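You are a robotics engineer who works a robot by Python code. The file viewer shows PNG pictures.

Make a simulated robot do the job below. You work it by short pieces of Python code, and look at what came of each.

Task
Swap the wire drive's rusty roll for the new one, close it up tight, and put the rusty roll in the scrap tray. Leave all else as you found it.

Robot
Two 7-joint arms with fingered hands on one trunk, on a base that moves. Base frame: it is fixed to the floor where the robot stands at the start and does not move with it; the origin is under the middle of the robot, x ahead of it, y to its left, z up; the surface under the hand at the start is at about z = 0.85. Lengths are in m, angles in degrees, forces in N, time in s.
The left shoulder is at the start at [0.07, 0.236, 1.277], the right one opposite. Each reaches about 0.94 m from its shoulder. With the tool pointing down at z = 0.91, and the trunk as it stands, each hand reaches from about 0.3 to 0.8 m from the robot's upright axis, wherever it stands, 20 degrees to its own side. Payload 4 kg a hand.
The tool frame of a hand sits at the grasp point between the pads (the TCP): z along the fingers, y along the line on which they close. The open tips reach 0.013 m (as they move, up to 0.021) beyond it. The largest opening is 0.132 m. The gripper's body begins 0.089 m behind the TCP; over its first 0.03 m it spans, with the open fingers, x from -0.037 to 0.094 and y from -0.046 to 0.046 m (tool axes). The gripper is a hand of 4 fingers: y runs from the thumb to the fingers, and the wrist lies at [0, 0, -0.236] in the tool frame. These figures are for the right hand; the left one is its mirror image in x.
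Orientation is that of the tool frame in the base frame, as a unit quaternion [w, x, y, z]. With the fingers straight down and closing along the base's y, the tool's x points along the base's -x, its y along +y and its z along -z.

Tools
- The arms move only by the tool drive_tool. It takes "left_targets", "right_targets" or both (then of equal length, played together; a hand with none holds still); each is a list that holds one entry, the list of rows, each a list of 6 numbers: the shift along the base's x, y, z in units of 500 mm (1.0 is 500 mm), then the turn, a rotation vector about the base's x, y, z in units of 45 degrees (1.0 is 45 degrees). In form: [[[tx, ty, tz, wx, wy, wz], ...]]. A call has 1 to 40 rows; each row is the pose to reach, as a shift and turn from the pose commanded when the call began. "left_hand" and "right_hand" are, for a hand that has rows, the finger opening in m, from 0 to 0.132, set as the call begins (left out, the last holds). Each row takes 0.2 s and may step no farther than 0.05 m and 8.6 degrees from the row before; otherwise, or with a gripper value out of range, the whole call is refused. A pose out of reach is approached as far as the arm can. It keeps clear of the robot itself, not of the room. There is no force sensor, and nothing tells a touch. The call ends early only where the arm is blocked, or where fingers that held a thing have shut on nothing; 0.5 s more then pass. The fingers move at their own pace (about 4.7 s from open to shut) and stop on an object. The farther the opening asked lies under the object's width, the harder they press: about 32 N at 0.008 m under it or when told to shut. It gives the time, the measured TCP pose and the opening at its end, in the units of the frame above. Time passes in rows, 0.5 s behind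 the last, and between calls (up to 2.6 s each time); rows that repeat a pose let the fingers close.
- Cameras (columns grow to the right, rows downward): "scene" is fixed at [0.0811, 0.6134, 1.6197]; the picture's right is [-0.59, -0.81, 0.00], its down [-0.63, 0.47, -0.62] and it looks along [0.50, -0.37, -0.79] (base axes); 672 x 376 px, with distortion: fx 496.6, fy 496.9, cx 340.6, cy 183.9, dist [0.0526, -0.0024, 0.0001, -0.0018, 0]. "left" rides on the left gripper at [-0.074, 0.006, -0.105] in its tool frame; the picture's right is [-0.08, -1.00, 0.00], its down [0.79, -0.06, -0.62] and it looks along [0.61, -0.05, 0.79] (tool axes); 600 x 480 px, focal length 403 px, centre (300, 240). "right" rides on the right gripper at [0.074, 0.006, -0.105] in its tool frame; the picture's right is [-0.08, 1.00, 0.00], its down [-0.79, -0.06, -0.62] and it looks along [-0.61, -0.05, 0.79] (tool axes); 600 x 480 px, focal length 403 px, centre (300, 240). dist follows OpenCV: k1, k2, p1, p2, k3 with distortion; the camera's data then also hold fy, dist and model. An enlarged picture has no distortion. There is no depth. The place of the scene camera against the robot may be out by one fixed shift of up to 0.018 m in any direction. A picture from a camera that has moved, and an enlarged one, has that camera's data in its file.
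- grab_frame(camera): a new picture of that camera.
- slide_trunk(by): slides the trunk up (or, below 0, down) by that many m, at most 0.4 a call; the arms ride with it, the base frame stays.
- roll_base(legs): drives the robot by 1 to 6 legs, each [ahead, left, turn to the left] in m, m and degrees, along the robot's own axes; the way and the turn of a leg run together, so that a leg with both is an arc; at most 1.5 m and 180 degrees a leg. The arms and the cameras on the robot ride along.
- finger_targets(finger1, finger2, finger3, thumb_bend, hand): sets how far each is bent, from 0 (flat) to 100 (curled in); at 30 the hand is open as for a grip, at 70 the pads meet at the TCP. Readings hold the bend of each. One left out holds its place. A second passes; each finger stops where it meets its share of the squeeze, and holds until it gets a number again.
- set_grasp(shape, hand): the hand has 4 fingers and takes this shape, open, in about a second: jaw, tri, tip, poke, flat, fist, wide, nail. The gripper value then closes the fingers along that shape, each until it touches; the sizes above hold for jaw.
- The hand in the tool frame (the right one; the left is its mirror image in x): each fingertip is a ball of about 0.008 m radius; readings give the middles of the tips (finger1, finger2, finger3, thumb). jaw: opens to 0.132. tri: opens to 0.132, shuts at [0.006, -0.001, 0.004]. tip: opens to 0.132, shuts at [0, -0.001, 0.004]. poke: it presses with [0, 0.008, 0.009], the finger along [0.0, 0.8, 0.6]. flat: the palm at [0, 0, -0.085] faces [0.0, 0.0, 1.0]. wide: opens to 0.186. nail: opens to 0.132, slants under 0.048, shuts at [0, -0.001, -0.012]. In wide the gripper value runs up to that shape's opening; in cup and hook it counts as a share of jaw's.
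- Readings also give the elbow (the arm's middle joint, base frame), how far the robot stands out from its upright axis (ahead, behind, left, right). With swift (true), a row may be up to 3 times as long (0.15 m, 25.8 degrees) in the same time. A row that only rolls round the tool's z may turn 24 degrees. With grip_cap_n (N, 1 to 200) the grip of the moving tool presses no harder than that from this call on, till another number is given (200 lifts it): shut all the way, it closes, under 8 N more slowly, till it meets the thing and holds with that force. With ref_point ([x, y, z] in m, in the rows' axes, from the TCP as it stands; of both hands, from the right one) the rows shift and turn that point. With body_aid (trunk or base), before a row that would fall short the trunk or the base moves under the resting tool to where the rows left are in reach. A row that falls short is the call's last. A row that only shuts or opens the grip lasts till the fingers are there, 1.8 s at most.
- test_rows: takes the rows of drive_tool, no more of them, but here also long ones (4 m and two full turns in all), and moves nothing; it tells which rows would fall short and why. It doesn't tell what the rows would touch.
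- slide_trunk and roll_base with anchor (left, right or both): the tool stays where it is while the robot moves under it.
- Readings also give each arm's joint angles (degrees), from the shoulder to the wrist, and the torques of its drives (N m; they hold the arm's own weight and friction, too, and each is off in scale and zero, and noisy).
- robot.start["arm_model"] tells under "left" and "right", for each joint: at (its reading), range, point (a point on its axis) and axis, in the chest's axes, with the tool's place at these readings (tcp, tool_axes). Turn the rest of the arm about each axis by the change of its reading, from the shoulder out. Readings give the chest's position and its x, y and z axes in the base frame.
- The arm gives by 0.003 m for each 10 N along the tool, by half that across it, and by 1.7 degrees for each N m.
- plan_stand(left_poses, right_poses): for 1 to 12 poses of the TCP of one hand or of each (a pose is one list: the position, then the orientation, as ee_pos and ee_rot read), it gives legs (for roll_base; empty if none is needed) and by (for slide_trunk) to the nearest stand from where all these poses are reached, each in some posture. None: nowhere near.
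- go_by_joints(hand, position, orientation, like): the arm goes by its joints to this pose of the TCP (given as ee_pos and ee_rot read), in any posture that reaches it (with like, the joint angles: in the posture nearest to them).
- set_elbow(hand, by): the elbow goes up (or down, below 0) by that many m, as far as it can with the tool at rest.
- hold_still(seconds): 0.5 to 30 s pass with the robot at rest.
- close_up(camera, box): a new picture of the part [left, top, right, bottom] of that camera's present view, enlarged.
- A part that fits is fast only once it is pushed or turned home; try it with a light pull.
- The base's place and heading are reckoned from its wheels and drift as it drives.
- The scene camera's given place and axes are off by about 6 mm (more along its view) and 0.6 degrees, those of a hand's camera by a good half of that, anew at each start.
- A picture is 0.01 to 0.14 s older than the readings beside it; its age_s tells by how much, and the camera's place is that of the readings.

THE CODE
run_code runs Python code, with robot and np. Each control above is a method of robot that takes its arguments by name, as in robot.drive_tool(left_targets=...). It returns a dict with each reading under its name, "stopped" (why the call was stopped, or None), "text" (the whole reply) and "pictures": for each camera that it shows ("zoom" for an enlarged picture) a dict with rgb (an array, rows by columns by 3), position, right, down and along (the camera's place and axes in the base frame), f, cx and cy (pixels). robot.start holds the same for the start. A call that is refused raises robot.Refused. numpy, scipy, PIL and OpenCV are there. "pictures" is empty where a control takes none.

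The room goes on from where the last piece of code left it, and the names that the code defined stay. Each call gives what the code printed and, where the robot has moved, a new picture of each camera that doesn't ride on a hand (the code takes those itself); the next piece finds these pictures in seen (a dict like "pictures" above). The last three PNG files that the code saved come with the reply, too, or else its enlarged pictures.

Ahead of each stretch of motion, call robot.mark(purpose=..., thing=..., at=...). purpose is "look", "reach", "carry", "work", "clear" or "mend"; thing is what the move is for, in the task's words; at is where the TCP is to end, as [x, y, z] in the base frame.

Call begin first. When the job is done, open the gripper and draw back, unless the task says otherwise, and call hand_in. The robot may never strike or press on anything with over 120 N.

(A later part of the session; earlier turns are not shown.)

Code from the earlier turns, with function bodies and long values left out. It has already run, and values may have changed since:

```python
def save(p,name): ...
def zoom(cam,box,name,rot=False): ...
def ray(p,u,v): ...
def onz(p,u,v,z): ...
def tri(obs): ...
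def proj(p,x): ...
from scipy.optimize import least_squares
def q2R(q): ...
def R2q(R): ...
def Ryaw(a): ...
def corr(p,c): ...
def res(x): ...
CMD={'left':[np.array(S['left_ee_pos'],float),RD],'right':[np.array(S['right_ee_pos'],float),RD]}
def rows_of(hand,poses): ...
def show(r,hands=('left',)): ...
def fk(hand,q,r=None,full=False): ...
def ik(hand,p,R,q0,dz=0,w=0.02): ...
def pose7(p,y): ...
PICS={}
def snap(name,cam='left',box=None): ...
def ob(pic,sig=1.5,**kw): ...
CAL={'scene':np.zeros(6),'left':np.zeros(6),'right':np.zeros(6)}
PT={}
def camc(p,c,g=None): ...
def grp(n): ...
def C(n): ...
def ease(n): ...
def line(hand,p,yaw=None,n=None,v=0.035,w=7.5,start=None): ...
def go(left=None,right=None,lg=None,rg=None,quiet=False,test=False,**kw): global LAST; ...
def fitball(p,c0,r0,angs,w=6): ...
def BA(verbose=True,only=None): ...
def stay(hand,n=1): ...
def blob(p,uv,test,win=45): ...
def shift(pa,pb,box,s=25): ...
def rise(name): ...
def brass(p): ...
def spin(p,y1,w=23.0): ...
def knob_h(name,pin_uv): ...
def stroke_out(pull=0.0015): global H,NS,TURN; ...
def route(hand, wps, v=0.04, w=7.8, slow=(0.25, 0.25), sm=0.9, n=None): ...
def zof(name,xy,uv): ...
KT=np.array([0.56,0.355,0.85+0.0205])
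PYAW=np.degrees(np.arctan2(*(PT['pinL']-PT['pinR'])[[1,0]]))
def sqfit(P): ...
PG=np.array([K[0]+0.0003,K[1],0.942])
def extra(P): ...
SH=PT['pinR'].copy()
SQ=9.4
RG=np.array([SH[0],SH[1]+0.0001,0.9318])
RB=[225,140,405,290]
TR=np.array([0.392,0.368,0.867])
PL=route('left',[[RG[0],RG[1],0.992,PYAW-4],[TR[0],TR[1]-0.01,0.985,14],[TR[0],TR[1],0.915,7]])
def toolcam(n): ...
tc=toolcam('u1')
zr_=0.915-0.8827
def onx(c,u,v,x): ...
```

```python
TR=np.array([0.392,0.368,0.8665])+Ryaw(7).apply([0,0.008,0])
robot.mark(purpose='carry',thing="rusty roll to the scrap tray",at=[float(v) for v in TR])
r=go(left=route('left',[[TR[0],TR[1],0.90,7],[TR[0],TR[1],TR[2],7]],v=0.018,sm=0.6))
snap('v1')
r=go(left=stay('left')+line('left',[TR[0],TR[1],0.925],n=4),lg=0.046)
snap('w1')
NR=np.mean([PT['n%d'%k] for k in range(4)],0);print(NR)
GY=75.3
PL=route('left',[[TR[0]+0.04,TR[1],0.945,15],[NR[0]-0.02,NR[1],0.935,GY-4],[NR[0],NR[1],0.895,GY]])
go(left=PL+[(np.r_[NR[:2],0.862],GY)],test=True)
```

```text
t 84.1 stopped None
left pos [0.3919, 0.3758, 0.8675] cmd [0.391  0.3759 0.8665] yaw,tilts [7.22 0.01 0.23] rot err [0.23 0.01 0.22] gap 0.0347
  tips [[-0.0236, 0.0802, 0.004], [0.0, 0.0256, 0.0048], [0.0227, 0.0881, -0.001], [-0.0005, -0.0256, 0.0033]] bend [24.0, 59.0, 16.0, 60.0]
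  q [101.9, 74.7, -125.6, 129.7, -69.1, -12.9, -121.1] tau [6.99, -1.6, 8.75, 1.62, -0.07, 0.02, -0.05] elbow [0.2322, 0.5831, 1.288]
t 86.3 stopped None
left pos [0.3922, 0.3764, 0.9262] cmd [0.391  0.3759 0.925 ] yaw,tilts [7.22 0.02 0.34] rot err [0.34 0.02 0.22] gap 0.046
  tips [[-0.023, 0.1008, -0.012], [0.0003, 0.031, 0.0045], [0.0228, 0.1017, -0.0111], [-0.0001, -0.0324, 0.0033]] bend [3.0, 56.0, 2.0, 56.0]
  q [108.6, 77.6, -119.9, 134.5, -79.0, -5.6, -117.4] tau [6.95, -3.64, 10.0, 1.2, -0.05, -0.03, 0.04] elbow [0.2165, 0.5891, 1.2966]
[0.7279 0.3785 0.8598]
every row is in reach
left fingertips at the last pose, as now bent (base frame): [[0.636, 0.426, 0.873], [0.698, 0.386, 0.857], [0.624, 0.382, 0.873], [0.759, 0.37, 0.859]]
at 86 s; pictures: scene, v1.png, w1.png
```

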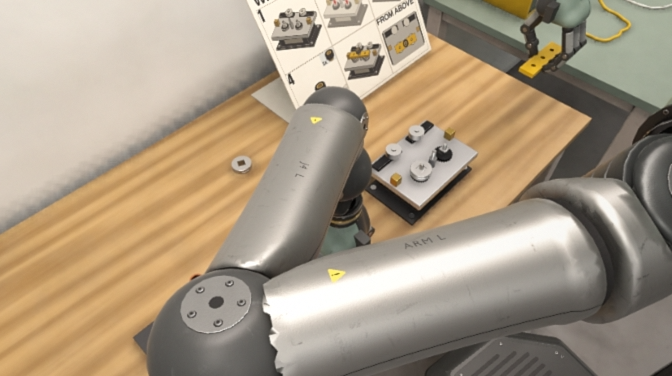

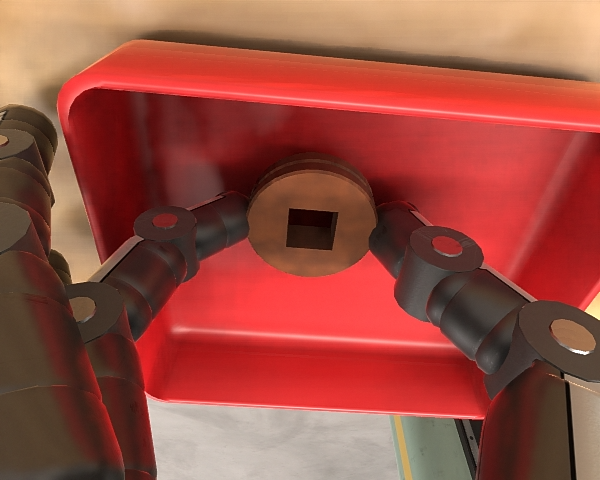

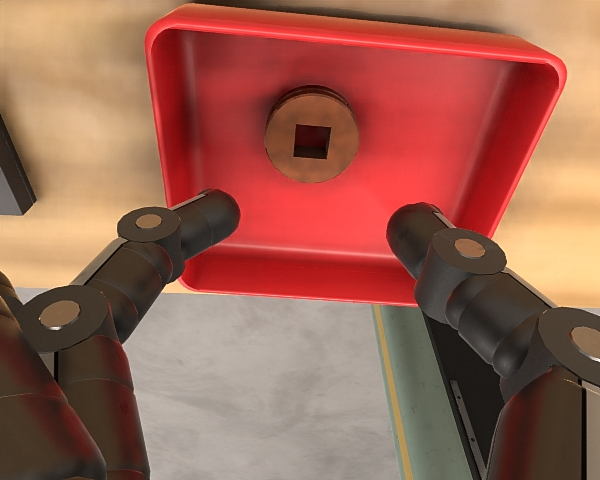

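```python
robot.mark(purpose='reach',thing="new roll",at=[float(NR[0]),float(NR[1]),0.862])
r=go(left=PL,lg=0.052)
snap('x1');u=proj(C('x1'),NR);snap('x2','left',[u[0]-80,u[1]-68,u[0]+80,u[1]+60]);snap('s9','scene',[200,120,290,190]);
```

```text
t 89.8 stopped None
left pos [0.7291, 0.3787, 0.8956] cmd [0.7279 0.3785 0.895 ] yaw,tilts [75.05  0.25 -0.05] rot err [-0.05  0.25 -0.25] gap 0.0518
  tips [[-0.0239, 0.1021, -0.0121], [-0.0004, 0.0342, 0.005], [0.0228, 0.1017, -0.0111], [0.0002, -0.0349, 0.0034]] bend [1.0, 54.0, 2.0, 54.0]
  q [91.6, 24.6, -119.0, 39.7, -72.1, 22.4, -86.6] tau [18.07, -0.02, 6.77, -1.32, -0.04, -0.2, 0.02] elbow [0.4464, 0.3765, 1.2747]
at 90 s; pictures: scene, x1.png, x2.png, s9.png
```

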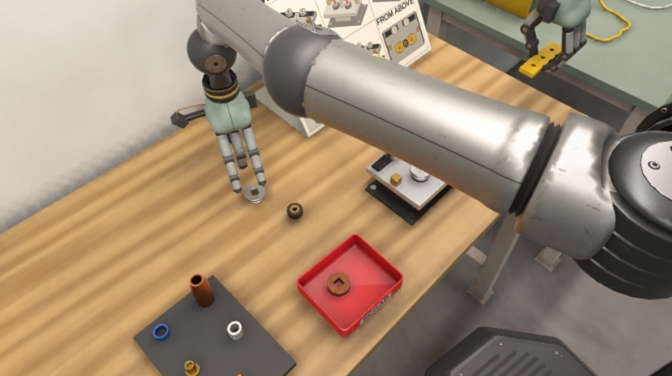

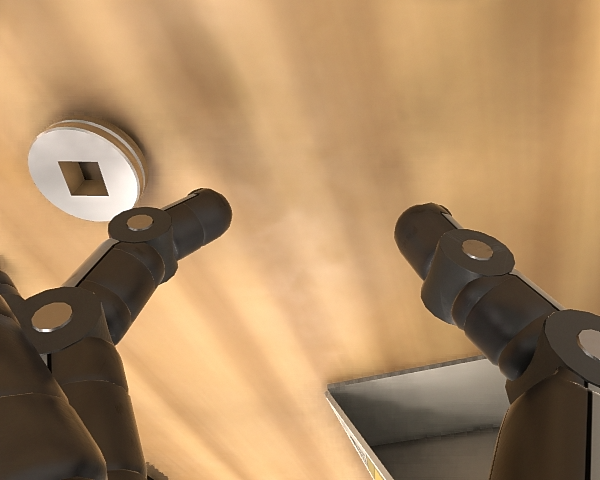

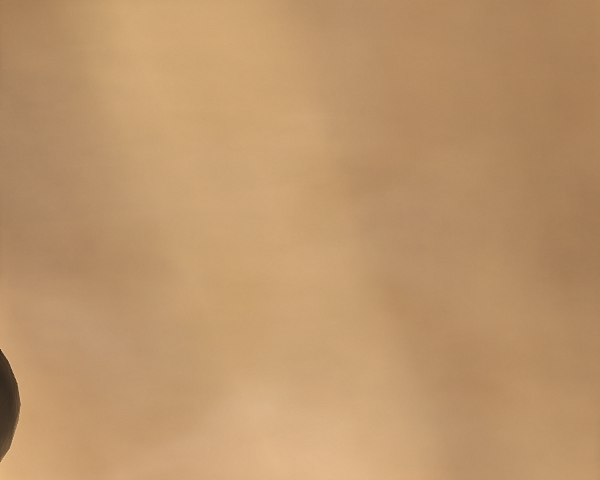

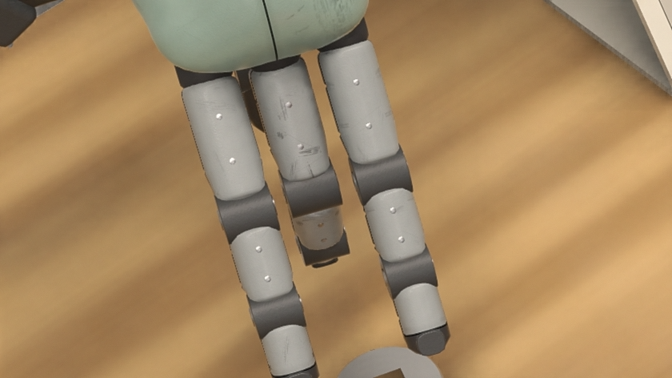

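```python
snap('x3','left',[10,105,170,233]);snap('s10','scene',[225,172,290,215]);snap('s11','scene',[225,172,325,235])
print(onz(C('x1'),83,178,0.861))
```

```text
[0.6449 0.3924 0.861 ]
at 90 s; pictures: x3.png, s10.png, s11.png
```

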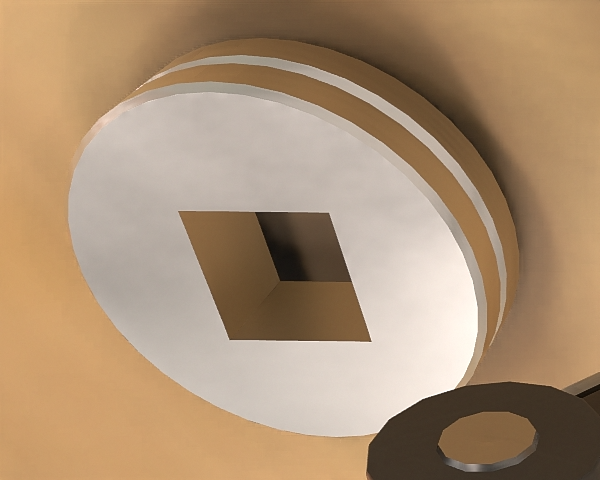

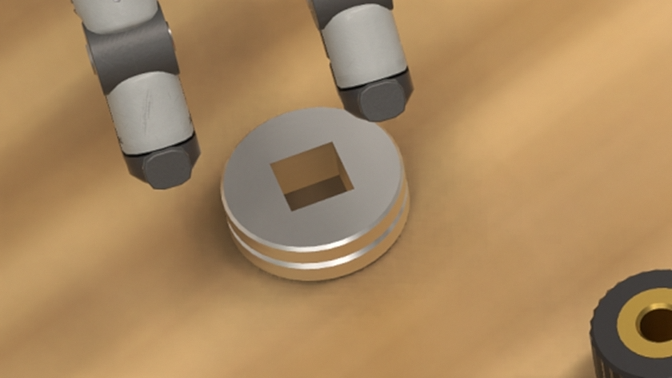

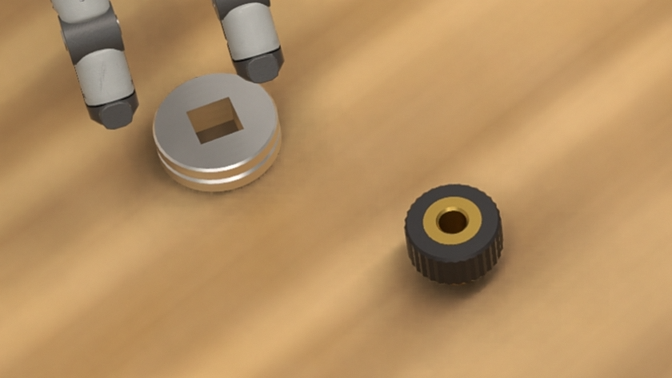

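```python
sqx=[(178,210.5),(329,212.5),(372,342),(230,339.5)];sqs=[(270,163),(332,141.5),(354,188),(292,211)]
for z in (0.859,0.861,0.863):
    print(z,sqfit([onz(C('x3'),*u,z) for u in sqx]),sqfit([onz(C('s10'),*u,z) for u in sqs]))
print('knob',onz(C('s11'),452,219,0.8715))
# the rusty roll in hand, for the hole size at known height
for n,uv in [('q1',[(223,225),(380,235),(360,356),(214.5,347)]),('r1',[(215,221),(374,233),(354,356),(206,345)])]:
    print(n,sqfit([onz(toolcam(n),*u,0.0) for u in uv]))
print('t1',sqfit([onz(toolcam('t1'),*u,0.0) for u in [(235,273),(360,283),(345,380),(228,371)]]))
print('pin in q1',onz(toolcam('q1'),295,368,-0.0106),'stud',onz(toolcam('q1'),351,68,-0.020))
```

```text
0.859 (array([0.6436, 0.391 , 0.859 ]), np.float64(-10.597981913653717), np.float64(0.014898212959550265)) (array([0.6481, 0.3931, 0.859 ]), np.float64(-10.554709377418936), np.float64(0.014472236691564513))
0.861 (array([0.6451, 0.3919, 0.861 ]), np.float64(-10.597981913653724), np.float64(0.014677256929712926)) (array([0.6466, 0.3936, 0.861 ]), np.float64(-10.554709377419027), np.float64(0.014434449811973464))
0.863 (array([0.6465, 0.3928, 0.863 ]), np.float64(-10.597981913653795), np.float64(0.014456300899875579)) (array([0.6451, 0.3942, 0.863 ]), np.float64(-10.554709377418956), np.float64(0.014396662932382362))
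knob [0.5618 0.3564 0.8715]
q1 (array([-0.0009,  0.0003,  0.    ]), np.float64(-0.5391088159960274), np.float64(0.014283941120558162))
r1 (array([-0.001,  0.001,  0.   ]), np.float64(-0.006902864131048367), np.float64(0.014505491657882274))
t1 (array([-0.0005, -0.0012, -0.    ]), np.float64(-0.020597409140320908), np.float64(0.01478992471152634))
pin in q1 [-0.0005  0.0004 -0.0106] stud [-0.0344  0.0004 -0.02  ]
at 90 s; pictures: none, as the robot has not moved
```

```python
NR=np.array([0.6458,0.3924,0.8615]);GY=70.0
robot.mark(purpose='reach',thing="new roll",at=[float(NR[0]),float(NR[1]),0.8625])
r=go(left=route('left',[[NR[0]+0.005,NR[1],0.893,GY],[NR[0],NR[1],0.882,GY]],v=0.03,sm=0.7))
u=proj(camc(snap('y1'),CAL['left']),NR);snap('y2','left',[u[0]-85,u[1]-72,u[0]+85,u[1]+64]);snap('s12','scene',[215,150,305,220]);
```

```text
t 92.2 stopped None
left pos [0.6471, 0.3911, 0.8821] cmd [0.6458 0.3924 0.882 ] yaw,tilts [69.89  0.03 -0.16] rot err [-0.16  0.03 -0.11] gap 0.0518
  tips [[-0.0239, 0.1021, -0.0121], [-0.0004, 0.0342, 0.005], [0.0228, 0.1017, -0.0111], [0.0002, -0.0349, 0.0034]] bend [1.0, 54.0, 2.0, 54.0]
  q [93.5, 44.2, -113.1, 73.3, -70.7, 8.3, -80.0] tau [14.7, -0.97, 10.7, -0.23, -0.14, 0.03, -0.07] elbow [0.3846, 0.4751, 1.283]
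at 92 s; pictures: scene, y1.png, y2.png, s12.png
```

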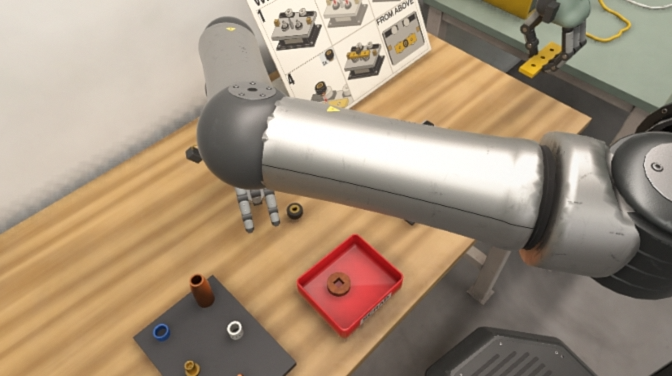

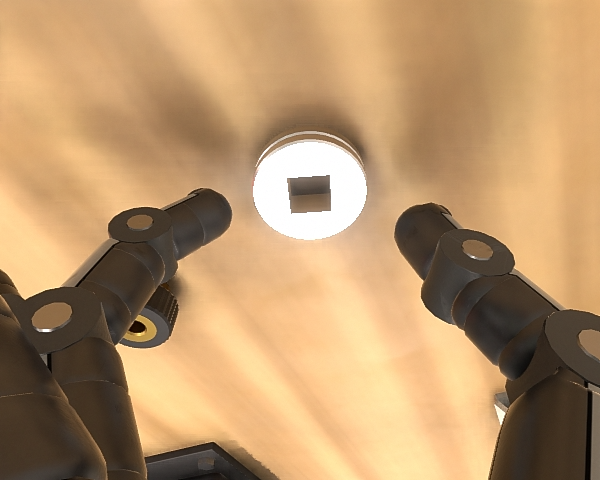

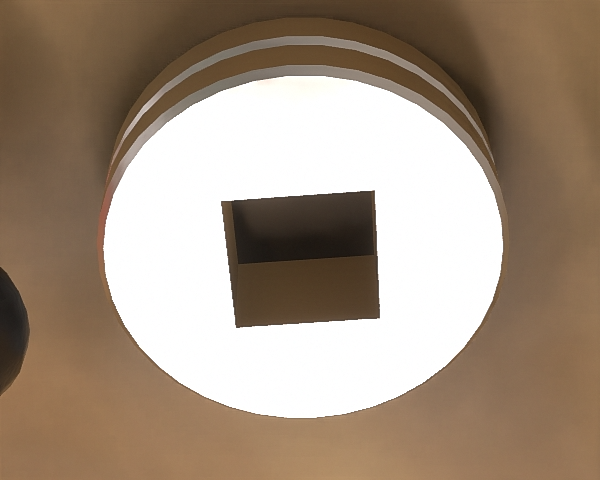

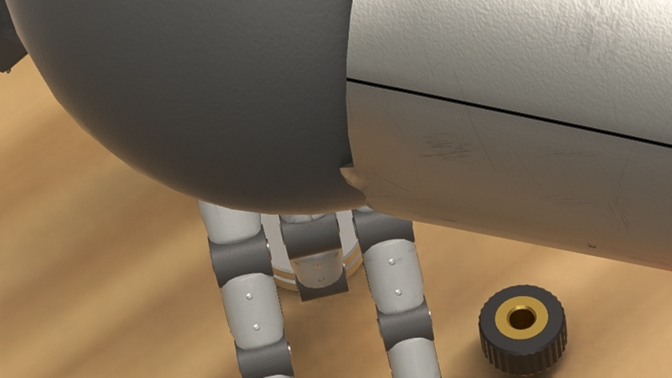

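```python
print('rusty dia',np.linalg.norm(onz(toolcam('q1'),85,262,0.001)-onz(toolcam('q1'),505,262,0.001)))
tc=toolcam('y2');sq=[(221,201.5),(375,190.5),(380,318),(236,327.5)]
for z in (0.019,0.020,0.021,0.022):
    print(z,sqfit([onz(tc,*u,z) for u in sq]),np.linalg.norm(onz(tc,98,240,z+0.001)-onz(tc,509,240,z+0.001)))
for a,b in zip(sq,sqx):print(tri([(C('y2'),*a),(C('x3'),*b)]))
```

```text
rusty dia 0.039228847283298694
0.019 (array([-0.0011,  0.0013,  0.019 ]), np.float64(-9.47575820075304), np.float64(0.014374080447655174)) 0.03964315336215841
0.02 (array([-0.0005,  0.0013,  0.02  ]), np.float64(-9.475758200753047), np.float64(0.014495944252577084)) 0.03997642351163189
0.021 (array([0.0001, 0.0012, 0.021 ]), np.float64(-9.475758200753052), np.float64(0.014617808057498993)) 0.040309693661105366
0.022 (array([0.0007, 0.0011, 0.022 ]), np.float64(-9.47575820075303), np.float64(0.014739671862420912)) 0.040642963810578844
(array([0.6405, 0.401 , 0.8628]), [0.0002, 0.0002])
(array([0.6547, 0.3983, 0.8628]), [0.0002, 0.0002])
(array([0.6519, 0.384 , 0.8626]), [0.0001, 0.0001])
(array([0.6378, 0.3867, 0.8627]), [0.0001, 0.0001])
at 92 s; pictures: none, as the robot has not moved
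```

```python
NG=CMD['left'][0]+Ryaw(GY).apply([-0.0006,0.0016,0]);NG[2]=0.8628
robot.mark(purpose='reach',thing="new roll",at=[float(v) for v in NG])
r=go(left=line('left',NG,n=4),lg=0.048)
snap('aa1','left',RB)
r=go(left=stay('left'),lg=0.029)
snap('ab1','left',RB)
robot.mark(purpose='carry',thing="new roll",at=[float(SH[0]),float(SH[1]),0.9325])
r=go(left=line('left',NG+[0,0,0.04],n=4))
snap('ac1','left',RB);
```

```text
t 93.4 stopped None
left pos [0.6448, 0.3921, 0.8644] cmd [0.6445 0.3935 0.8628] yaw,tilts [69.89  0.09 -0.07] rot err [-0.07  0.09 -0.11] gap 0.049
  tips [[-0.0235, 0.1023, -0.0113], [0.0001, 0.0316, 0.0038], [0.0232, 0.1002, -0.0103], [0.0, -0.0342, 0.0027]] bend [1.0, 55.0, 2.0, 55.0]
  q [91.5, 43.7, -113.4, 72.1, -68.9, 7.9, -80.5] tau [14.19, -0.67, 9.55, 0.02, -0.1, 0.09, -0.03] elbow [0.3865, 0.4719, 1.2771]
t 94.9 stopped None
left pos [0.6451, 0.392, 0.8639] cmd [0.6445 0.3935 0.8628] yaw,tilts [69.89  0.03 -0.16] rot err [-0.16  0.03 -0.11] gap 0.0353
  tips [[-0.0235, 0.0917, -0.0043], [0.0, 0.0234, 0.0041], [0.0228, 0.0926, -0.0032], [-0.0004, -0.0256, 0.0033]] bend [11.0, 61.0, 11.0, 59.0]
  q [91.5, 43.9, -113.3, 72.3, -68.8, 7.7, -80.4] tau [14.16, -0.27, 9.22, -0.07, -0.38, 0.14, -0.06] elbow [0.3872, 0.4764, 1.2763]
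t 96.2 stopped None
left pos [0.6441, 0.393, 0.9029] cmd [0.6445 0.3935 0.9028] yaw,tilts [69.89  0.09 -0.07] rot err [-0.07  0.09 -0.11] gap 0.0357
  tips [[-0.023, 0.0866, -0.0004], [0.0, 0.0234, 0.0041], [0.0231, 0.0838, 0.0018], [-0.0004, -0.0256, 0.0033]] bend [16.0, 61.0, 18.0, 59.0]
  q [96.5, 45.0, -114.0, 75.2, -72.2, 9.4, -79.4] tau [15.61, -0.81, 11.7, 0.12, -0.14, -0.13, 0.0] elbow [0.3818, 0.4816, 1.2977]
at 96 s; pictures: scene, aa1.png, ab1.png, ac1.png
```

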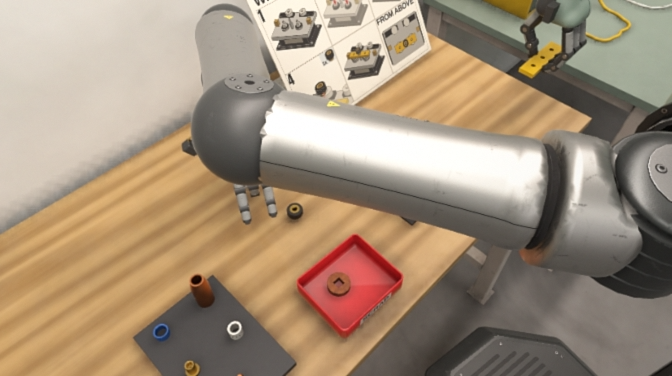

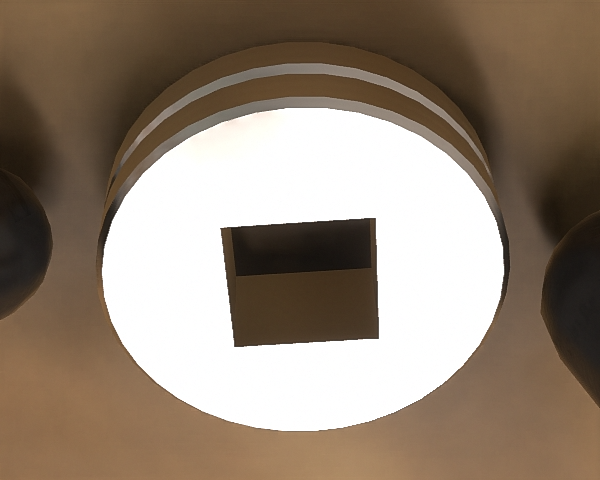

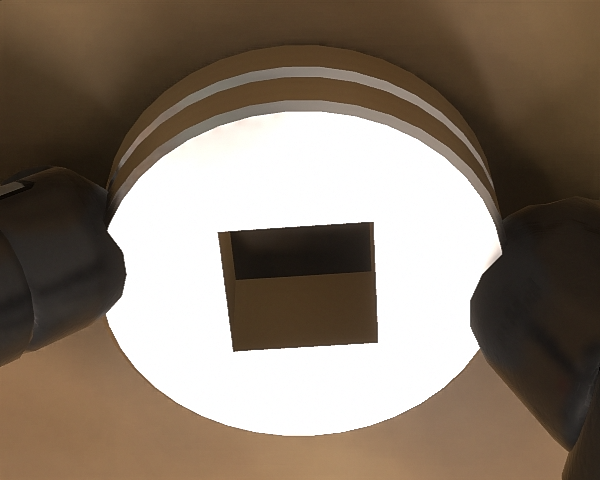

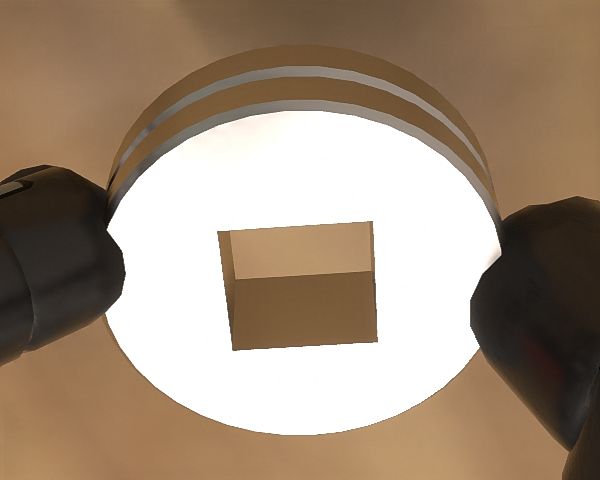

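```python
tc=toolcam('ac1');sq=[(217.5,231.5),(373,221),(377.5,342),(232.5,350.5)]
for z in (0.001,0.0015,0.002):print(sqfit([onz(tc,*u,z) for u in sq]))
rc,ra,_=sqfit([onz(tc,*u,0.0015) for u in sq])
print('bottom of hole',onz(tc,236,279,0.0135),onz(tc,232.5,350.5,0.0015))
FY=SQ+90+ra;print('final yaw',FY)
def tcp_for(zroll_top,xy=None,yaw=None):
    yaw=FY if yaw is None else yaw;xy=SH[:2] if xy is None else xy
    return np.r_[xy,zroll_top]-Ryaw(yaw).apply(rc)
tgt=tcp_for(0.966)
PL=route('left',[[NG[0]-0.02,NG[1]-0.05,0.97,GY+3],[tgt[0]+0.03,tgt[1]+0.10,0.995,FY-4],[tgt[0],tgt[1],0.99,FY],[*tgt,FY]])
r=go(left=PL)
snap('ad1','left',[215,80,415,290]);snap('s13','scene',[400,120,480,188]);
```

```text
(array([-0.0001, -0.0016,  0.001 ]), np.float64(-9.681161821766361), np.float64(0.014453652653979422))
(array([ 0.0003, -0.0016,  0.0015]), np.float64(-9.68116182176635), np.float64(0.014526101832367818))
(array([ 0.0006, -0.0017,  0.002 ]), np.float64(-9.68116182176638), np.float64(0.014598551010756229))
bottom of hole [0.0085 0.0041 0.0135] [0.0086 0.0043 0.0015]
final yaw 89.71883817823365
t 99.8 stopped None
left pos [0.4743, 0.0731, 0.9677] cmd [0.4731 0.0735 0.9675] yaw,tilts [89.84 -0.08  0.08] rot err [ 0.08 -0.08  0.12] gap 0.0349
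  tips [[-0.023, 0.0866, -0.0004], [0.0, 0.0241, 0.0048], [0.0232, 0.0828, 0.0022], [-0.0004, -0.0256, 0.0033]] bend [16.0, 60.0, 19.0, 59.0]
  q [109.2, 18.5, -111.6, 117.0, -68.4, 9.1, 6.7] tau [13.24, 0.79, 11.19, -0.18, -0.03, -0.1, 0.01] elbow [0.4402, 0.3367, 1.3783]
at 100 s; pictures: scene, ad1.png, s13.png
```

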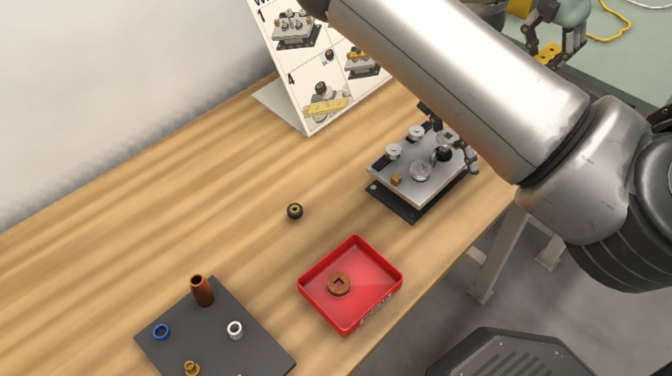

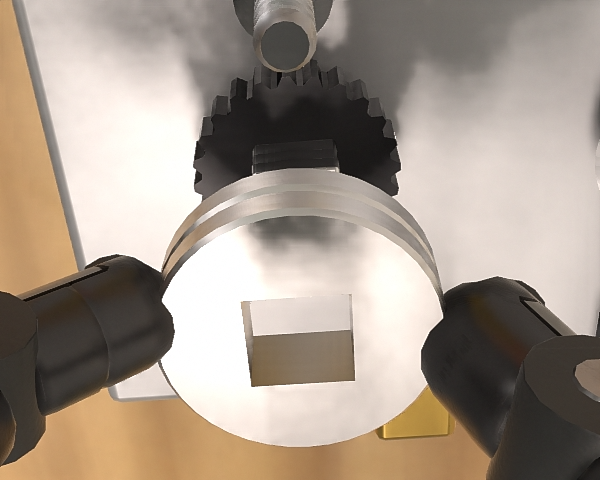

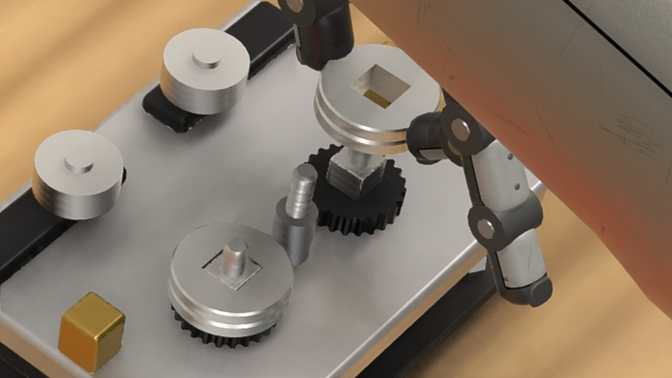

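```python
c=camc(PICS['ad1'],CAL['left'])
a,b=onz(c,252,145,0.9198),onz(c,334,139,0.9198);print('shaft edge',a,b,np.degrees(np.arctan2(*(b-a)[[1,0]])))
print('hole',sqfit([onz(c,*u,0.966) for u in [(241,301),(352,293.5),(355.5,380),(251.5,386)]]),'stud',onz(c,284.5,46,0.9518))
r=go(left=line('left',tcp_for(0.9455),n=4))
snap('ae1','left',[265,180,365,260]);snap('ae2','left',RB);snap('s14','scene',[420,130,470,165]);
```

```text
shaft edge [0.4674 0.0783 0.9198] [0.4812 0.0805 0.9198] 9.053378738440227
hole (array([0.4751, 0.0712, 0.966 ]), np.float64(9.341055093416582), np.float64(0.01455011844460013)) stud [0.47   0.1062 0.9518]
t 101.1 stopped None
left pos [0.4733, 0.0735, 0.9478] cmd [0.4731 0.0735 0.947 ] yaw,tilts [89.84 -0.08  0.08] rot err [ 0.08 -0.08  0.12] gap 0.0349
  tips [[-0.023, 0.0866, -0.0004], [0.0, 0.0241, 0.0048], [0.0232, 0.0828, 0.0022], [-0.0004, -0.0256, 0.0033]] bend [16.0, 60.0, 19.0, 59.0]
  q [107.6, 18.0, -113.9, 116.5, -66.5, 6.8, 6.3] tau [13.45, 0.58, 11.2, -0.25, -0.02, -0.11, -0.08] elbow [0.4435, 0.3335, 1.3692]
at 101 s; pictures: scene, ae1.png, ae2.png, s14.png
```

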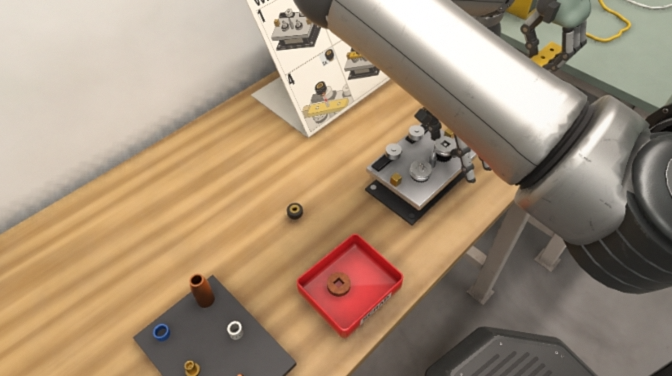

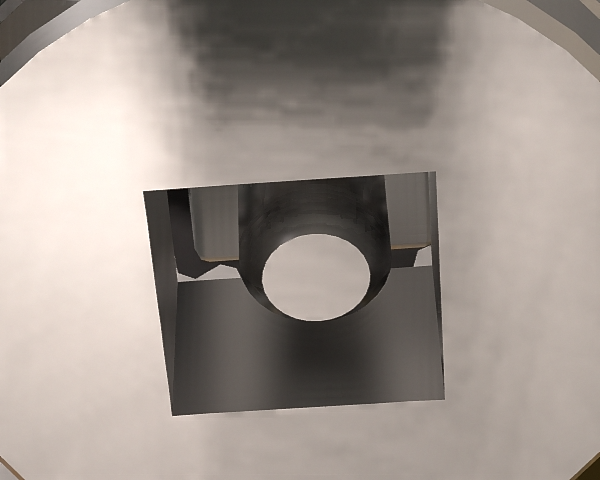

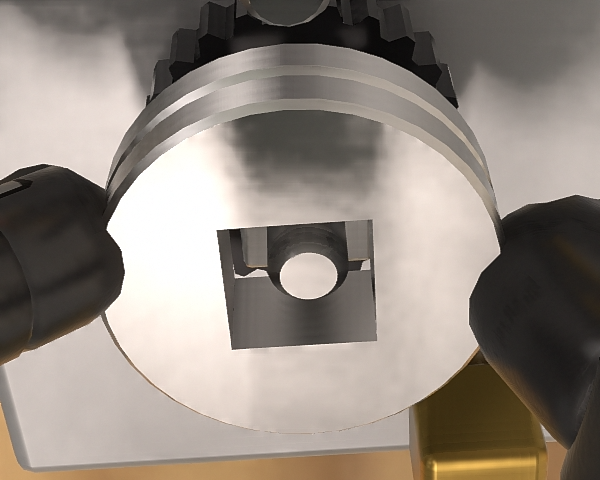

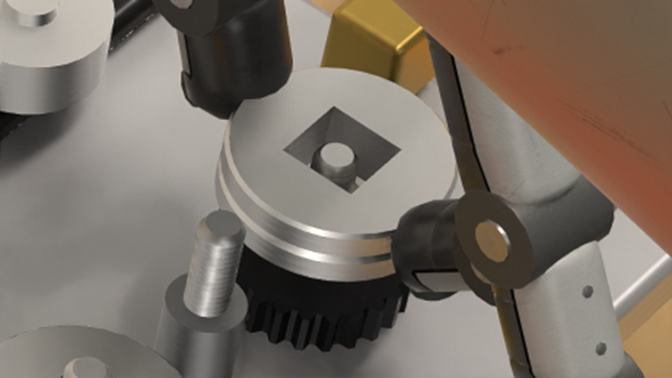

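```python
def diag(q):
    h=[np.r_[p,1.] for p in q];x=np.cross(np.cross(h[0],h[2]),np.cross(h[1],h[3]));return x[:2]/x[2]
def jac(c,X): return np.array([(proj(c,X+np.eye(3)[k]*0.001)-proj(c,X)) for k in range(3)]).T
ca,cs=camc(PICS['ae1'],CAL['left']),C('s14')
da=diag([(143,191),(436,171.5),(445,399.5),(172.5,415.5)])-np.array([316,277.3])
ds=diag([(283,149.5),(334,106),(401.5,149.5),(351,194)])-np.array([337.5,156.5])
sol=np.linalg.lstsq(np.r_[jac(ca,SH),jac(cs,SH)],np.r_[da,ds],rcond=None);print('hole-pin mm',sol[0],sol[1])
print('pin in tool',onz(toolcam('ae1'),316,277.3,0.0015+sol[0][2]/1000))
```

```text
hole-pin mm [-1.0686  0.6836  2.9634] [1.1118]
pin in tool [-0.0012 -0.0014  0.0045]
at 101 s; pictures: none, as the robot has not moved
```

```python
p=CMD['left'][0]-np.r_[sol[0][:2]/1000,0]
robot.mark(purpose='work',thing="new roll (seat on the square shaft)",at=[float(p[0]),float(p[1]),0.9325])
pth=[(p,FY),(p+[0,0,-0.0008],FY)]
pth+=line('left',np.r_[p[:2],0.9405],n=3,start=pth[-1])
r=go(left=pth)
snap('af1','left',[265,180,365,260]);snap('s15','scene',[420,130,470,165]);
```

```text
t 102.6 stopped None
left pos [0.4747, 0.0739, 0.9391] cmd [0.4742 0.0728 0.9405] yaw,tilts [89.84 -0.    0.16] rot err [ 0.16 -0.    0.12] gap 0.0349
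  tips [[-0.023, 0.0866, -0.0004], [0.0, 0.0241, 0.0048], [0.0232, 0.0828, 0.0022], [-0.0004, -0.0256, 0.0033]] bend [16.0, 60.0, 19.0, 59.0]
  q [106.8, 17.5, -114.3, 115.6, -66.2, 6.2, 5.8] tau [13.56, 0.09, 11.71, -0.49, 0.25, -0.83, -0.03] elbow [0.4409, 0.335, 1.3676]
at 103 s; pictures: scene, af1.png, s15.png
```

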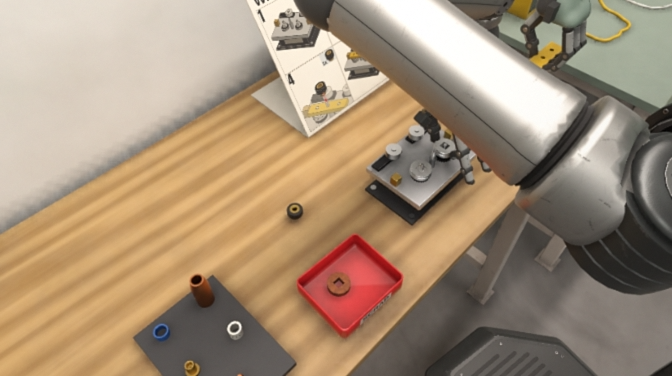

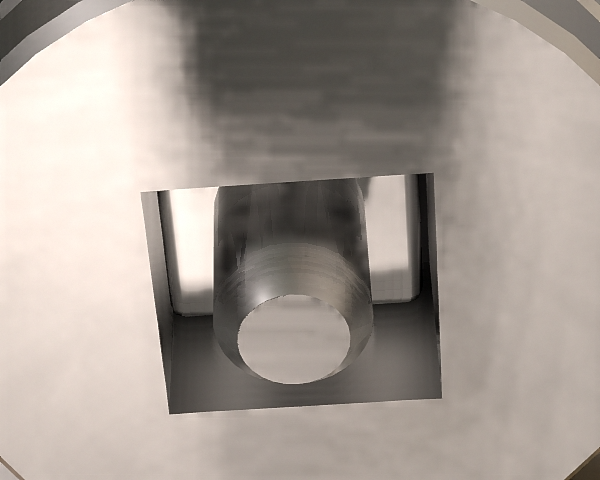

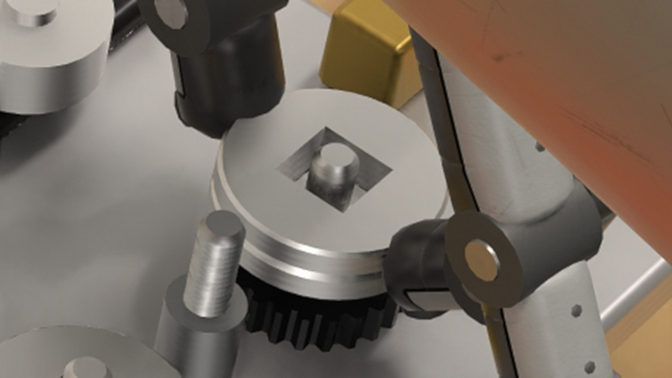

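```python
p=CMD['left'][0]
r=go(left=line('left',[p[0],p[1]+0.0003,0.9318],n=3))
snap('ag1','left',RB);snap('s16','scene',[400,128,470,188]);
```

```text
t 103.5 stopped None
left pos [0.4743, 0.0731, 0.9328] cmd [0.4742 0.0731 0.9318] yaw,tilts [89.84 -0.08  0.08] rot err [ 0.08 -0.08  0.12] gap 0.0346
  tips [[-0.023, 0.0866, -0.0004], [0.0, 0.0241, 0.0048], [0.0232, 0.0828, 0.0022], [-0.0004, -0.0256, 0.0033]] bend [16.0, 60.0, 19.0, 59.0]
  q [105.9, 17.4, -114.7, 115.4, -65.9, 5.2, 5.8] tau [12.09, -0.31, 11.09, 0.1, 0.69, -0.27, -0.04] elbow [0.4445, 0.3298, 1.3613]
at 104 s; pictures: scene, ag1.png, s16.png
```

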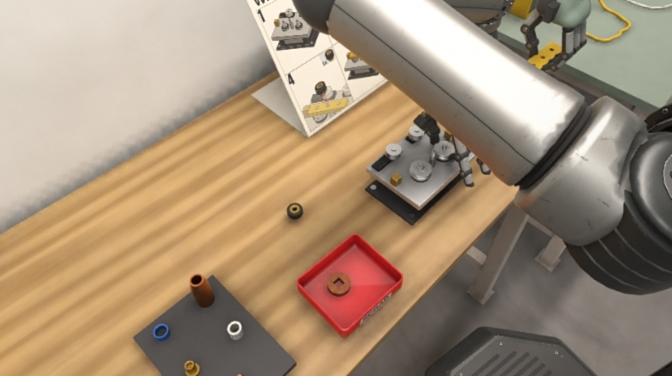

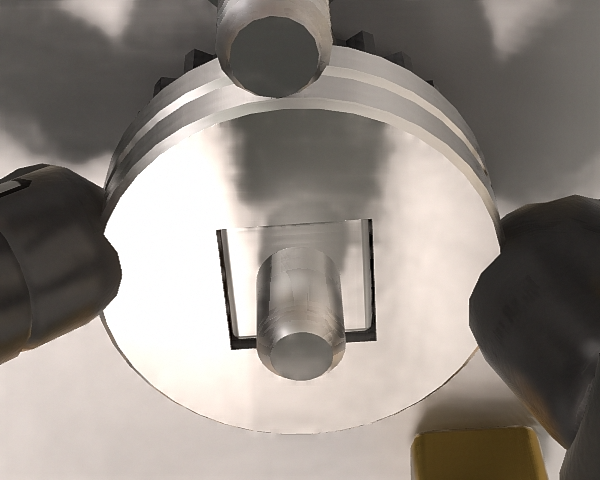

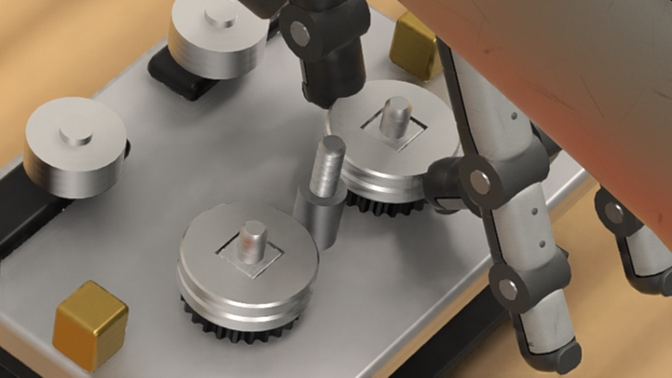

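```python
p=CMD['left'][0].copy()
robot.mark(purpose='clear',thing="new roll",at=[float(p[0]),float(p[1]),0.98])
r=go(left=stay('left')+line('left',[p[0],p[1],0.98],n=4),lg=0.048)
snap('s17','scene',[400,128,470,188])
PL=route('left',[[p[0]+0.01,p[1]+0.03,0.998,FY+8],[KT[0],KT[1]-0.01,0.985,176],[KT[0],KT[1],0.90,180]])
PR=stay('right',4)+route('right',[[PG[0]+0.002,PG[1]-0.02,0.99,PYAW],[PG[0],PG[1],0.972,PYAW]],v=0.03)
print(len(PL),len(PR),min(np.linalg.norm(PL[min(i,len(PL)-1)][0]-PR[min(i,len(PR)-1)][0]) for i in range(25)))
go(left=PL,right=PR,test=True)
robot.mark(purpose='carry',thing="wire drive's plate (right hand); left hand to the knob",at=[float(v) for v in PG])
r=go(left=PL,right=PR)
snap('ah1','left');snap('ai1','right',[120,0,450,330]);
print(shift(PICS['o1'],PICS['ai1'],(15,40,100,190),s=12),shift(PICS['o1'],PICS['ai1'],(245,125,320,200),s=12),shift(PICS['o1'],PICS['ai1'],(285,400,345,450),s=12))
```

```text
t 105.8 stopped None
left pos [0.4758, 0.0722, 0.9798] cmd [0.4742 0.0731 0.98  ] yaw,tilts [89.84 -0.08  0.08] rot err [ 0.08 -0.08  0.12] gap 0.0485
  tips [[-0.0231, 0.1, -0.0087], [-0.0002, 0.0318, 0.0054], [0.0234, 0.1016, -0.0121], [-0.0004, -0.0347, 0.0025]] bend [4.0, 56.0, 1.0, 55.0]
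  q [110.5, 18.9, -110.7, 117.4, -69.0, 10.7, 6.8] tau [12.64, 0.89, 10.63, -0.17, -0.14, -0.17, 0.05] elbow [0.4339, 0.3403, 1.3884]
16 18 0.27395395695218033
every row is in reach
left fingertips at the last pose, as now bent (base frame): [[0.537, 0.256, 0.909], [0.56, 0.323, 0.895], [0.583, 0.253, 0.912], [0.56, 0.389, 0.897]]
right fingertips at the last pose, as now bent (base frame): [[0.451, 0.08, 0.969], [0.448, 0.103, 0.969], [0.444, 0.126, 0.969], [0.488, 0.109, 0.97]]
t 110.5 stopped None
left pos [0.5599, 0.3551, 0.8999] cmd [0.56  0.355 0.9  ] yaw,tilts [179.66   0.23   0.  ] rot err [ 0.    0.23 -0.34] gap 0.0485
  tips [[-0.023, 0.1012, -0.0106], [-0.0002, 0.0318, 0.0054], [0.0234, 0.1016, -0.0121], [-0.0004, -0.0347, 0.0025]] bend [2.0, 56.0, 1.0, 55.0]
  q [104.9, 51.6, -123.7, 101.1, -66.9, 4.9, 47.5] tau [12.67, -2.25, 11.59, 0.53, -0.05, -0.01, -0.05] elbow [0.3486, 0.5096, 1.3248]
right pos [0.4666, 0.1067, 0.9731] cmd [0.4691 0.1068 0.972 ] yaw,tilts [98.92 -0.31  0.19] rot err [ 0.19 -0.31 -0.26] gap 0.026
  tips [[0.0225, 0.0203, 0.004], [0.0003, 0.0199, 0.0036], [-0.0236, 0.0208, 0.0035], [0.0001, -0.0211, 0.0029]] bend [63.0, 63.0, 63.0, 63.0]
  q [111.7, -4.2, -111.6, 100.8, -63.2, 16.6, 5.9] tau [13.28, 3.01, 7.36, -2.83, -0.45, -0.11, 0.31] elbow [0.4418, -0.1603, 1.3959]
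(array([ 3.186 , -2.3112]), np.float32(0.99108183)) (array([-10.4131,  -0.7408]), np.float32(0.20878746)) (array([-3.9021,  0.3427]), np.float32(0.99377954))
at 111 s; pictures: scene, s17.png, ah1.png, ai1.png
```

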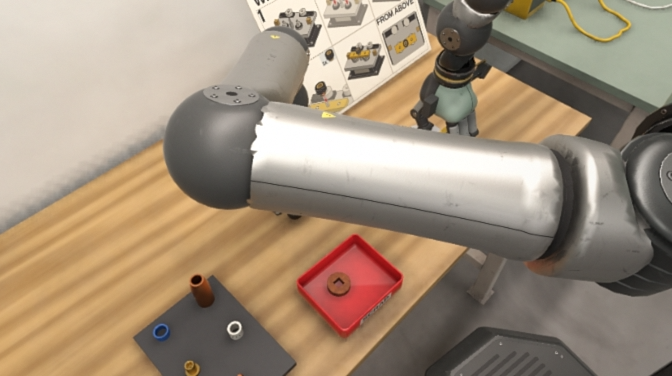

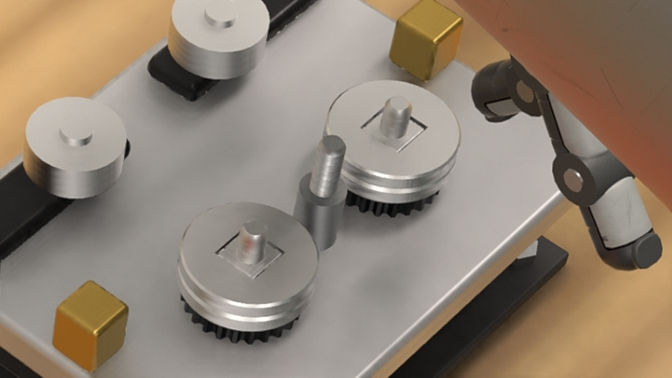

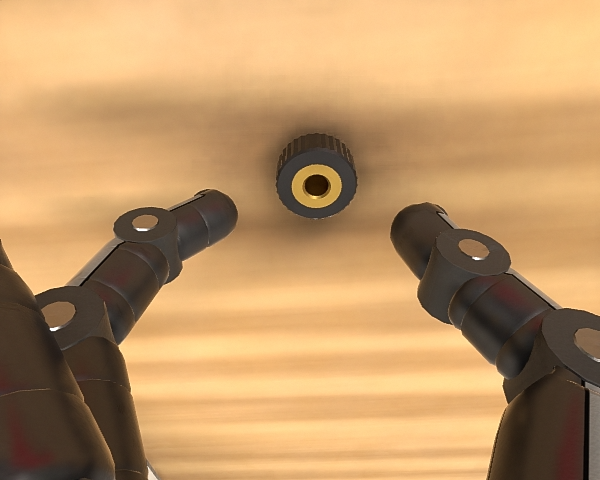

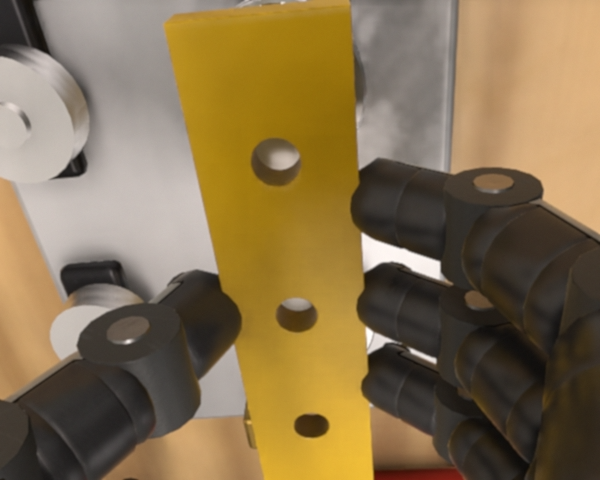

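```python
snap('ai2','right',[60,20,360,330]);snap('ai3','right',[225,80,345,320]);snap('ah2','left',[250,120,385,228])
for b in [(15,40,100,190),(45,255,130,320),(430,20,470,160),(170,400,230,440),(228,395,252,455)]:print(b,shift(PICS['o1'],PICS['ai1'],b,s=10))
```

```text
(15, 40, 100, 190) (array([ 3.186 , -2.3113]), np.float32(0.99107873))
(45, 255, 130, 320) (array([ 2.9338, -2.7656]), np.float32(0.99268687))
(430, 20, 470, 160) (array([ 3.0289, -9.4735]), np.float32(0.95139503))
(170, 400, 230, 440) (array([-2.068 , -2.0823]), np.float32(0.9972345))
(228, 395, 252, 455) (array([ 1.5977, -2.4263]), np.float32(0.6971809))
at 111 s; pictures: ai2.png, ai3.png, ah2.png
```

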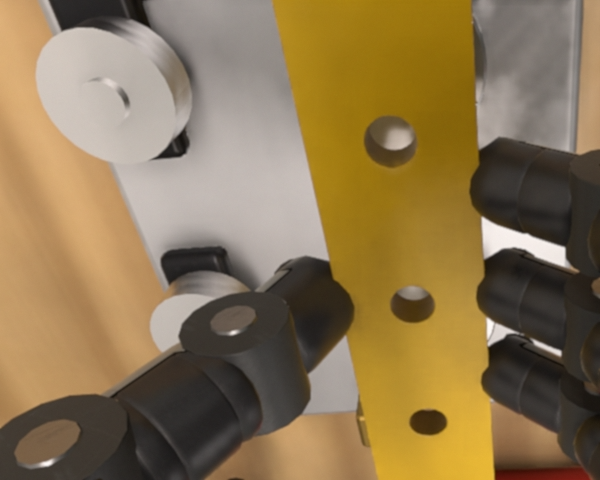

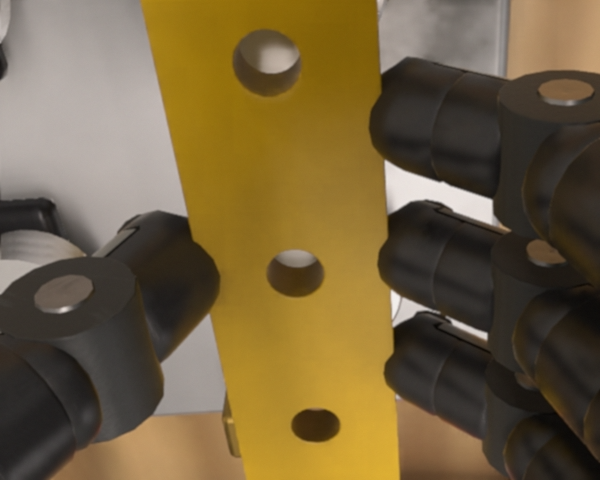

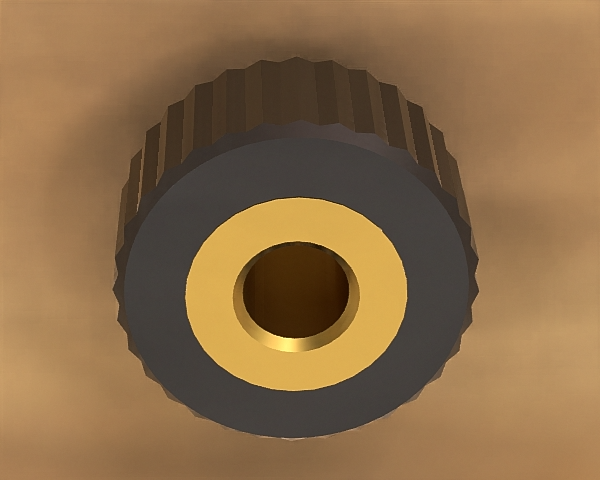

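```python
def cmdcam(n,pos,hand):
    p=PICS[n];c=camc(p,CAL[hand]);c['position']=c['position']-p['ee']+np.array(pos);return c
pos=np.array([PG[0],PG[1],0.9722])
c=cmdcam('ai2',pos,'right');dp=PT['prR']-onz(c,109,100,PT['prR'][2]);print('by prR',dp)
e1=[onz(C('j2'),*u,0.906) for u in [(451,20),(447,260)]];print('deck edge j',e1)
e2=[onz(c,*u,0.906) for u in [(573,20),(571,140)]];print(e2)
nrm=np.array([np.cos(np.radians(9.3)),np.sin(np.radians(9.3)),0]);print('edge diff',np.mean(e1,0)@nrm-np.mean(e2,0)@nrm)
c3=cmdcam('ai3',pos+dp,'right');zt_=0.9404+0.030
Hs=[onz(c3,*u,zt_) for u in [(266.7,63),(295.7,273),(315.5,425)]]
for h,k in zip(Hs,['pinR','stud','pinL']):print(k,h,(h-PT[k])[:2]*1000)
print('spacing',np.linalg.norm(Hs[0]-Hs[2]),np.linalg.norm(PT['pinL']-PT['pinR']))
cm=cmdcam('m1',[PG[0],PG[1],0.9422],'right')
for k,u in [('pinR',(278,164)),('stud',(297,346)),('pinL',(314,429))]:print('m1',k,(onz(cm,*u,PT[k][2])-PT[k])[:2]*1000)
print('hole dia',np.linalg.norm(onz(c3,232,63,zt_)-onz(c3,301.5,63,zt_)),np.linalg.norm(onz(c3,267,273,zt_)-onz(c3,325,273,zt_)))
print('knob in tool',onz(toolcam('ah2'),296.5,296,0.9-0.8724))
```

```text
by prR [0.0002 0.001  0.    ]
deck edge j [array([0.4311, 0.0748, 0.906 ]), array([0.4204, 0.134 , 0.906 ])]
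[array([0.434, 0.064, 0.906]), array([0.4282, 0.0939, 0.906 ])]
edge diff -0.001199259721269108
pinR [0.4752 0.0748 0.9704] [0.4828 1.6207]
stud [0.4696 0.1089 0.9704] [0.4882 1.9904]
pinL [0.4641 0.1433 0.9704] [0.6467 2.7651]
spacing 0.06935515470884365 0.0682526770787422
m1 pinR [-1.0669  1.0137]
m1 stud [-0.985   1.0118]
m1 pinL [-1.198   0.6247]
hole dia 0.009361036383583906 0.009342418583843257
knob in tool [ 0.0022 -0.0007  0.0276]
at 111 s; pictures: none, as the robot has not moved
```

```python
def locate(c,obs,zfix=None):
    def f(d):
        q=dict(c);q['position']=c['position']+d
        r=np.concatenate([proj(q,X)-u for X,u in obs])
        return r if zfix is None else np.r_[r,(d[2]-zfix)/0.0003]
    s=least_squares(f,np.zeros(3),x_scale=0.001);q=dict(c);q['position']=c['position']+s.x;return q,s.x,s.fun
cm2,d,e=locate(cm,[(PT['pinR'],(278,164)),(PT['stud'],(297,346)),(PT['pinL'],(314,429))]);print(d,e)
print('m1 hole R',onz(cm2,280.5,162,0.9404)-PT['pinR'],'corner',onz(cm2,171,24,0.9404)-PT['plFR'])
co=cmdcam('o1',pos+d,'right')
for k,u in zip(['pinR','stud','pinL'],[(282,162),(302,314.5),(315.7,425)]):print('o1',k,(onz(co,*u,0.9704)-PT[k])[:2]*1000)
# arm corner seen in m1, o1, ai1
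print('arm corner',onz(cm2,52,223,0.915),onz(co,81,177,0.915),'deck edge',onz(cm2,483,20,0.906)@nrm,onz(co,446,20,0.906)@nrm)
ca_=cmdcam('ai1',pos+d,'right')
obs=[(onz(co,*u,z),np.array(u)+s) for u,z,s in [((55,115),0.928,(3.19,-2.31)),((85,285),0.92,(2.93,-2.77)),((243,430),0.925,(2.3,-2.43))]]
ca2,d2,e=locate(ca_,obs,zfix=0);print(d2,e)
E=[]
for k,u in zip(['pinR','stud','pinL'],[(276.3,161.7),(296.7,314.8),(311.8,425.3)]):E.append((onz(ca2,*u,0.9704)-PT[k])[:2]*1000);print('ai1',k,E[-1])
```

```text
[ 0.0011 -0.0012  0.0004] [ 0.1009  0.095   0.4232 -0.4672 -0.6649  0.4455]
m1 hole R [-0.0003  0.0003 -0.002 ] corner [-0.001   0.0008 -0.0001]
o1 pinR [-1.9475  1.12  ]
o1 stud [-2.0948  1.2738]
o1 pinL [-2.1034  1.79  ]
arm corner [0.53   0.1025 0.915 ] [0.5316 0.1041 0.915 ] deck edge 0.4369829541580951 0.4380554160770557
[-0.002   0.0023  0.    ] [-0.6533  0.1241  0.2522  0.3096  0.6829 -0.5108  0.0524]
ai1 pinR [-0.7128  1.8198]
ai1 stud [-0.5966  2.3925]
ai1 pinL [-0.6321  3.2595]
at 111 s; pictures: none, as the robot has not moved
```

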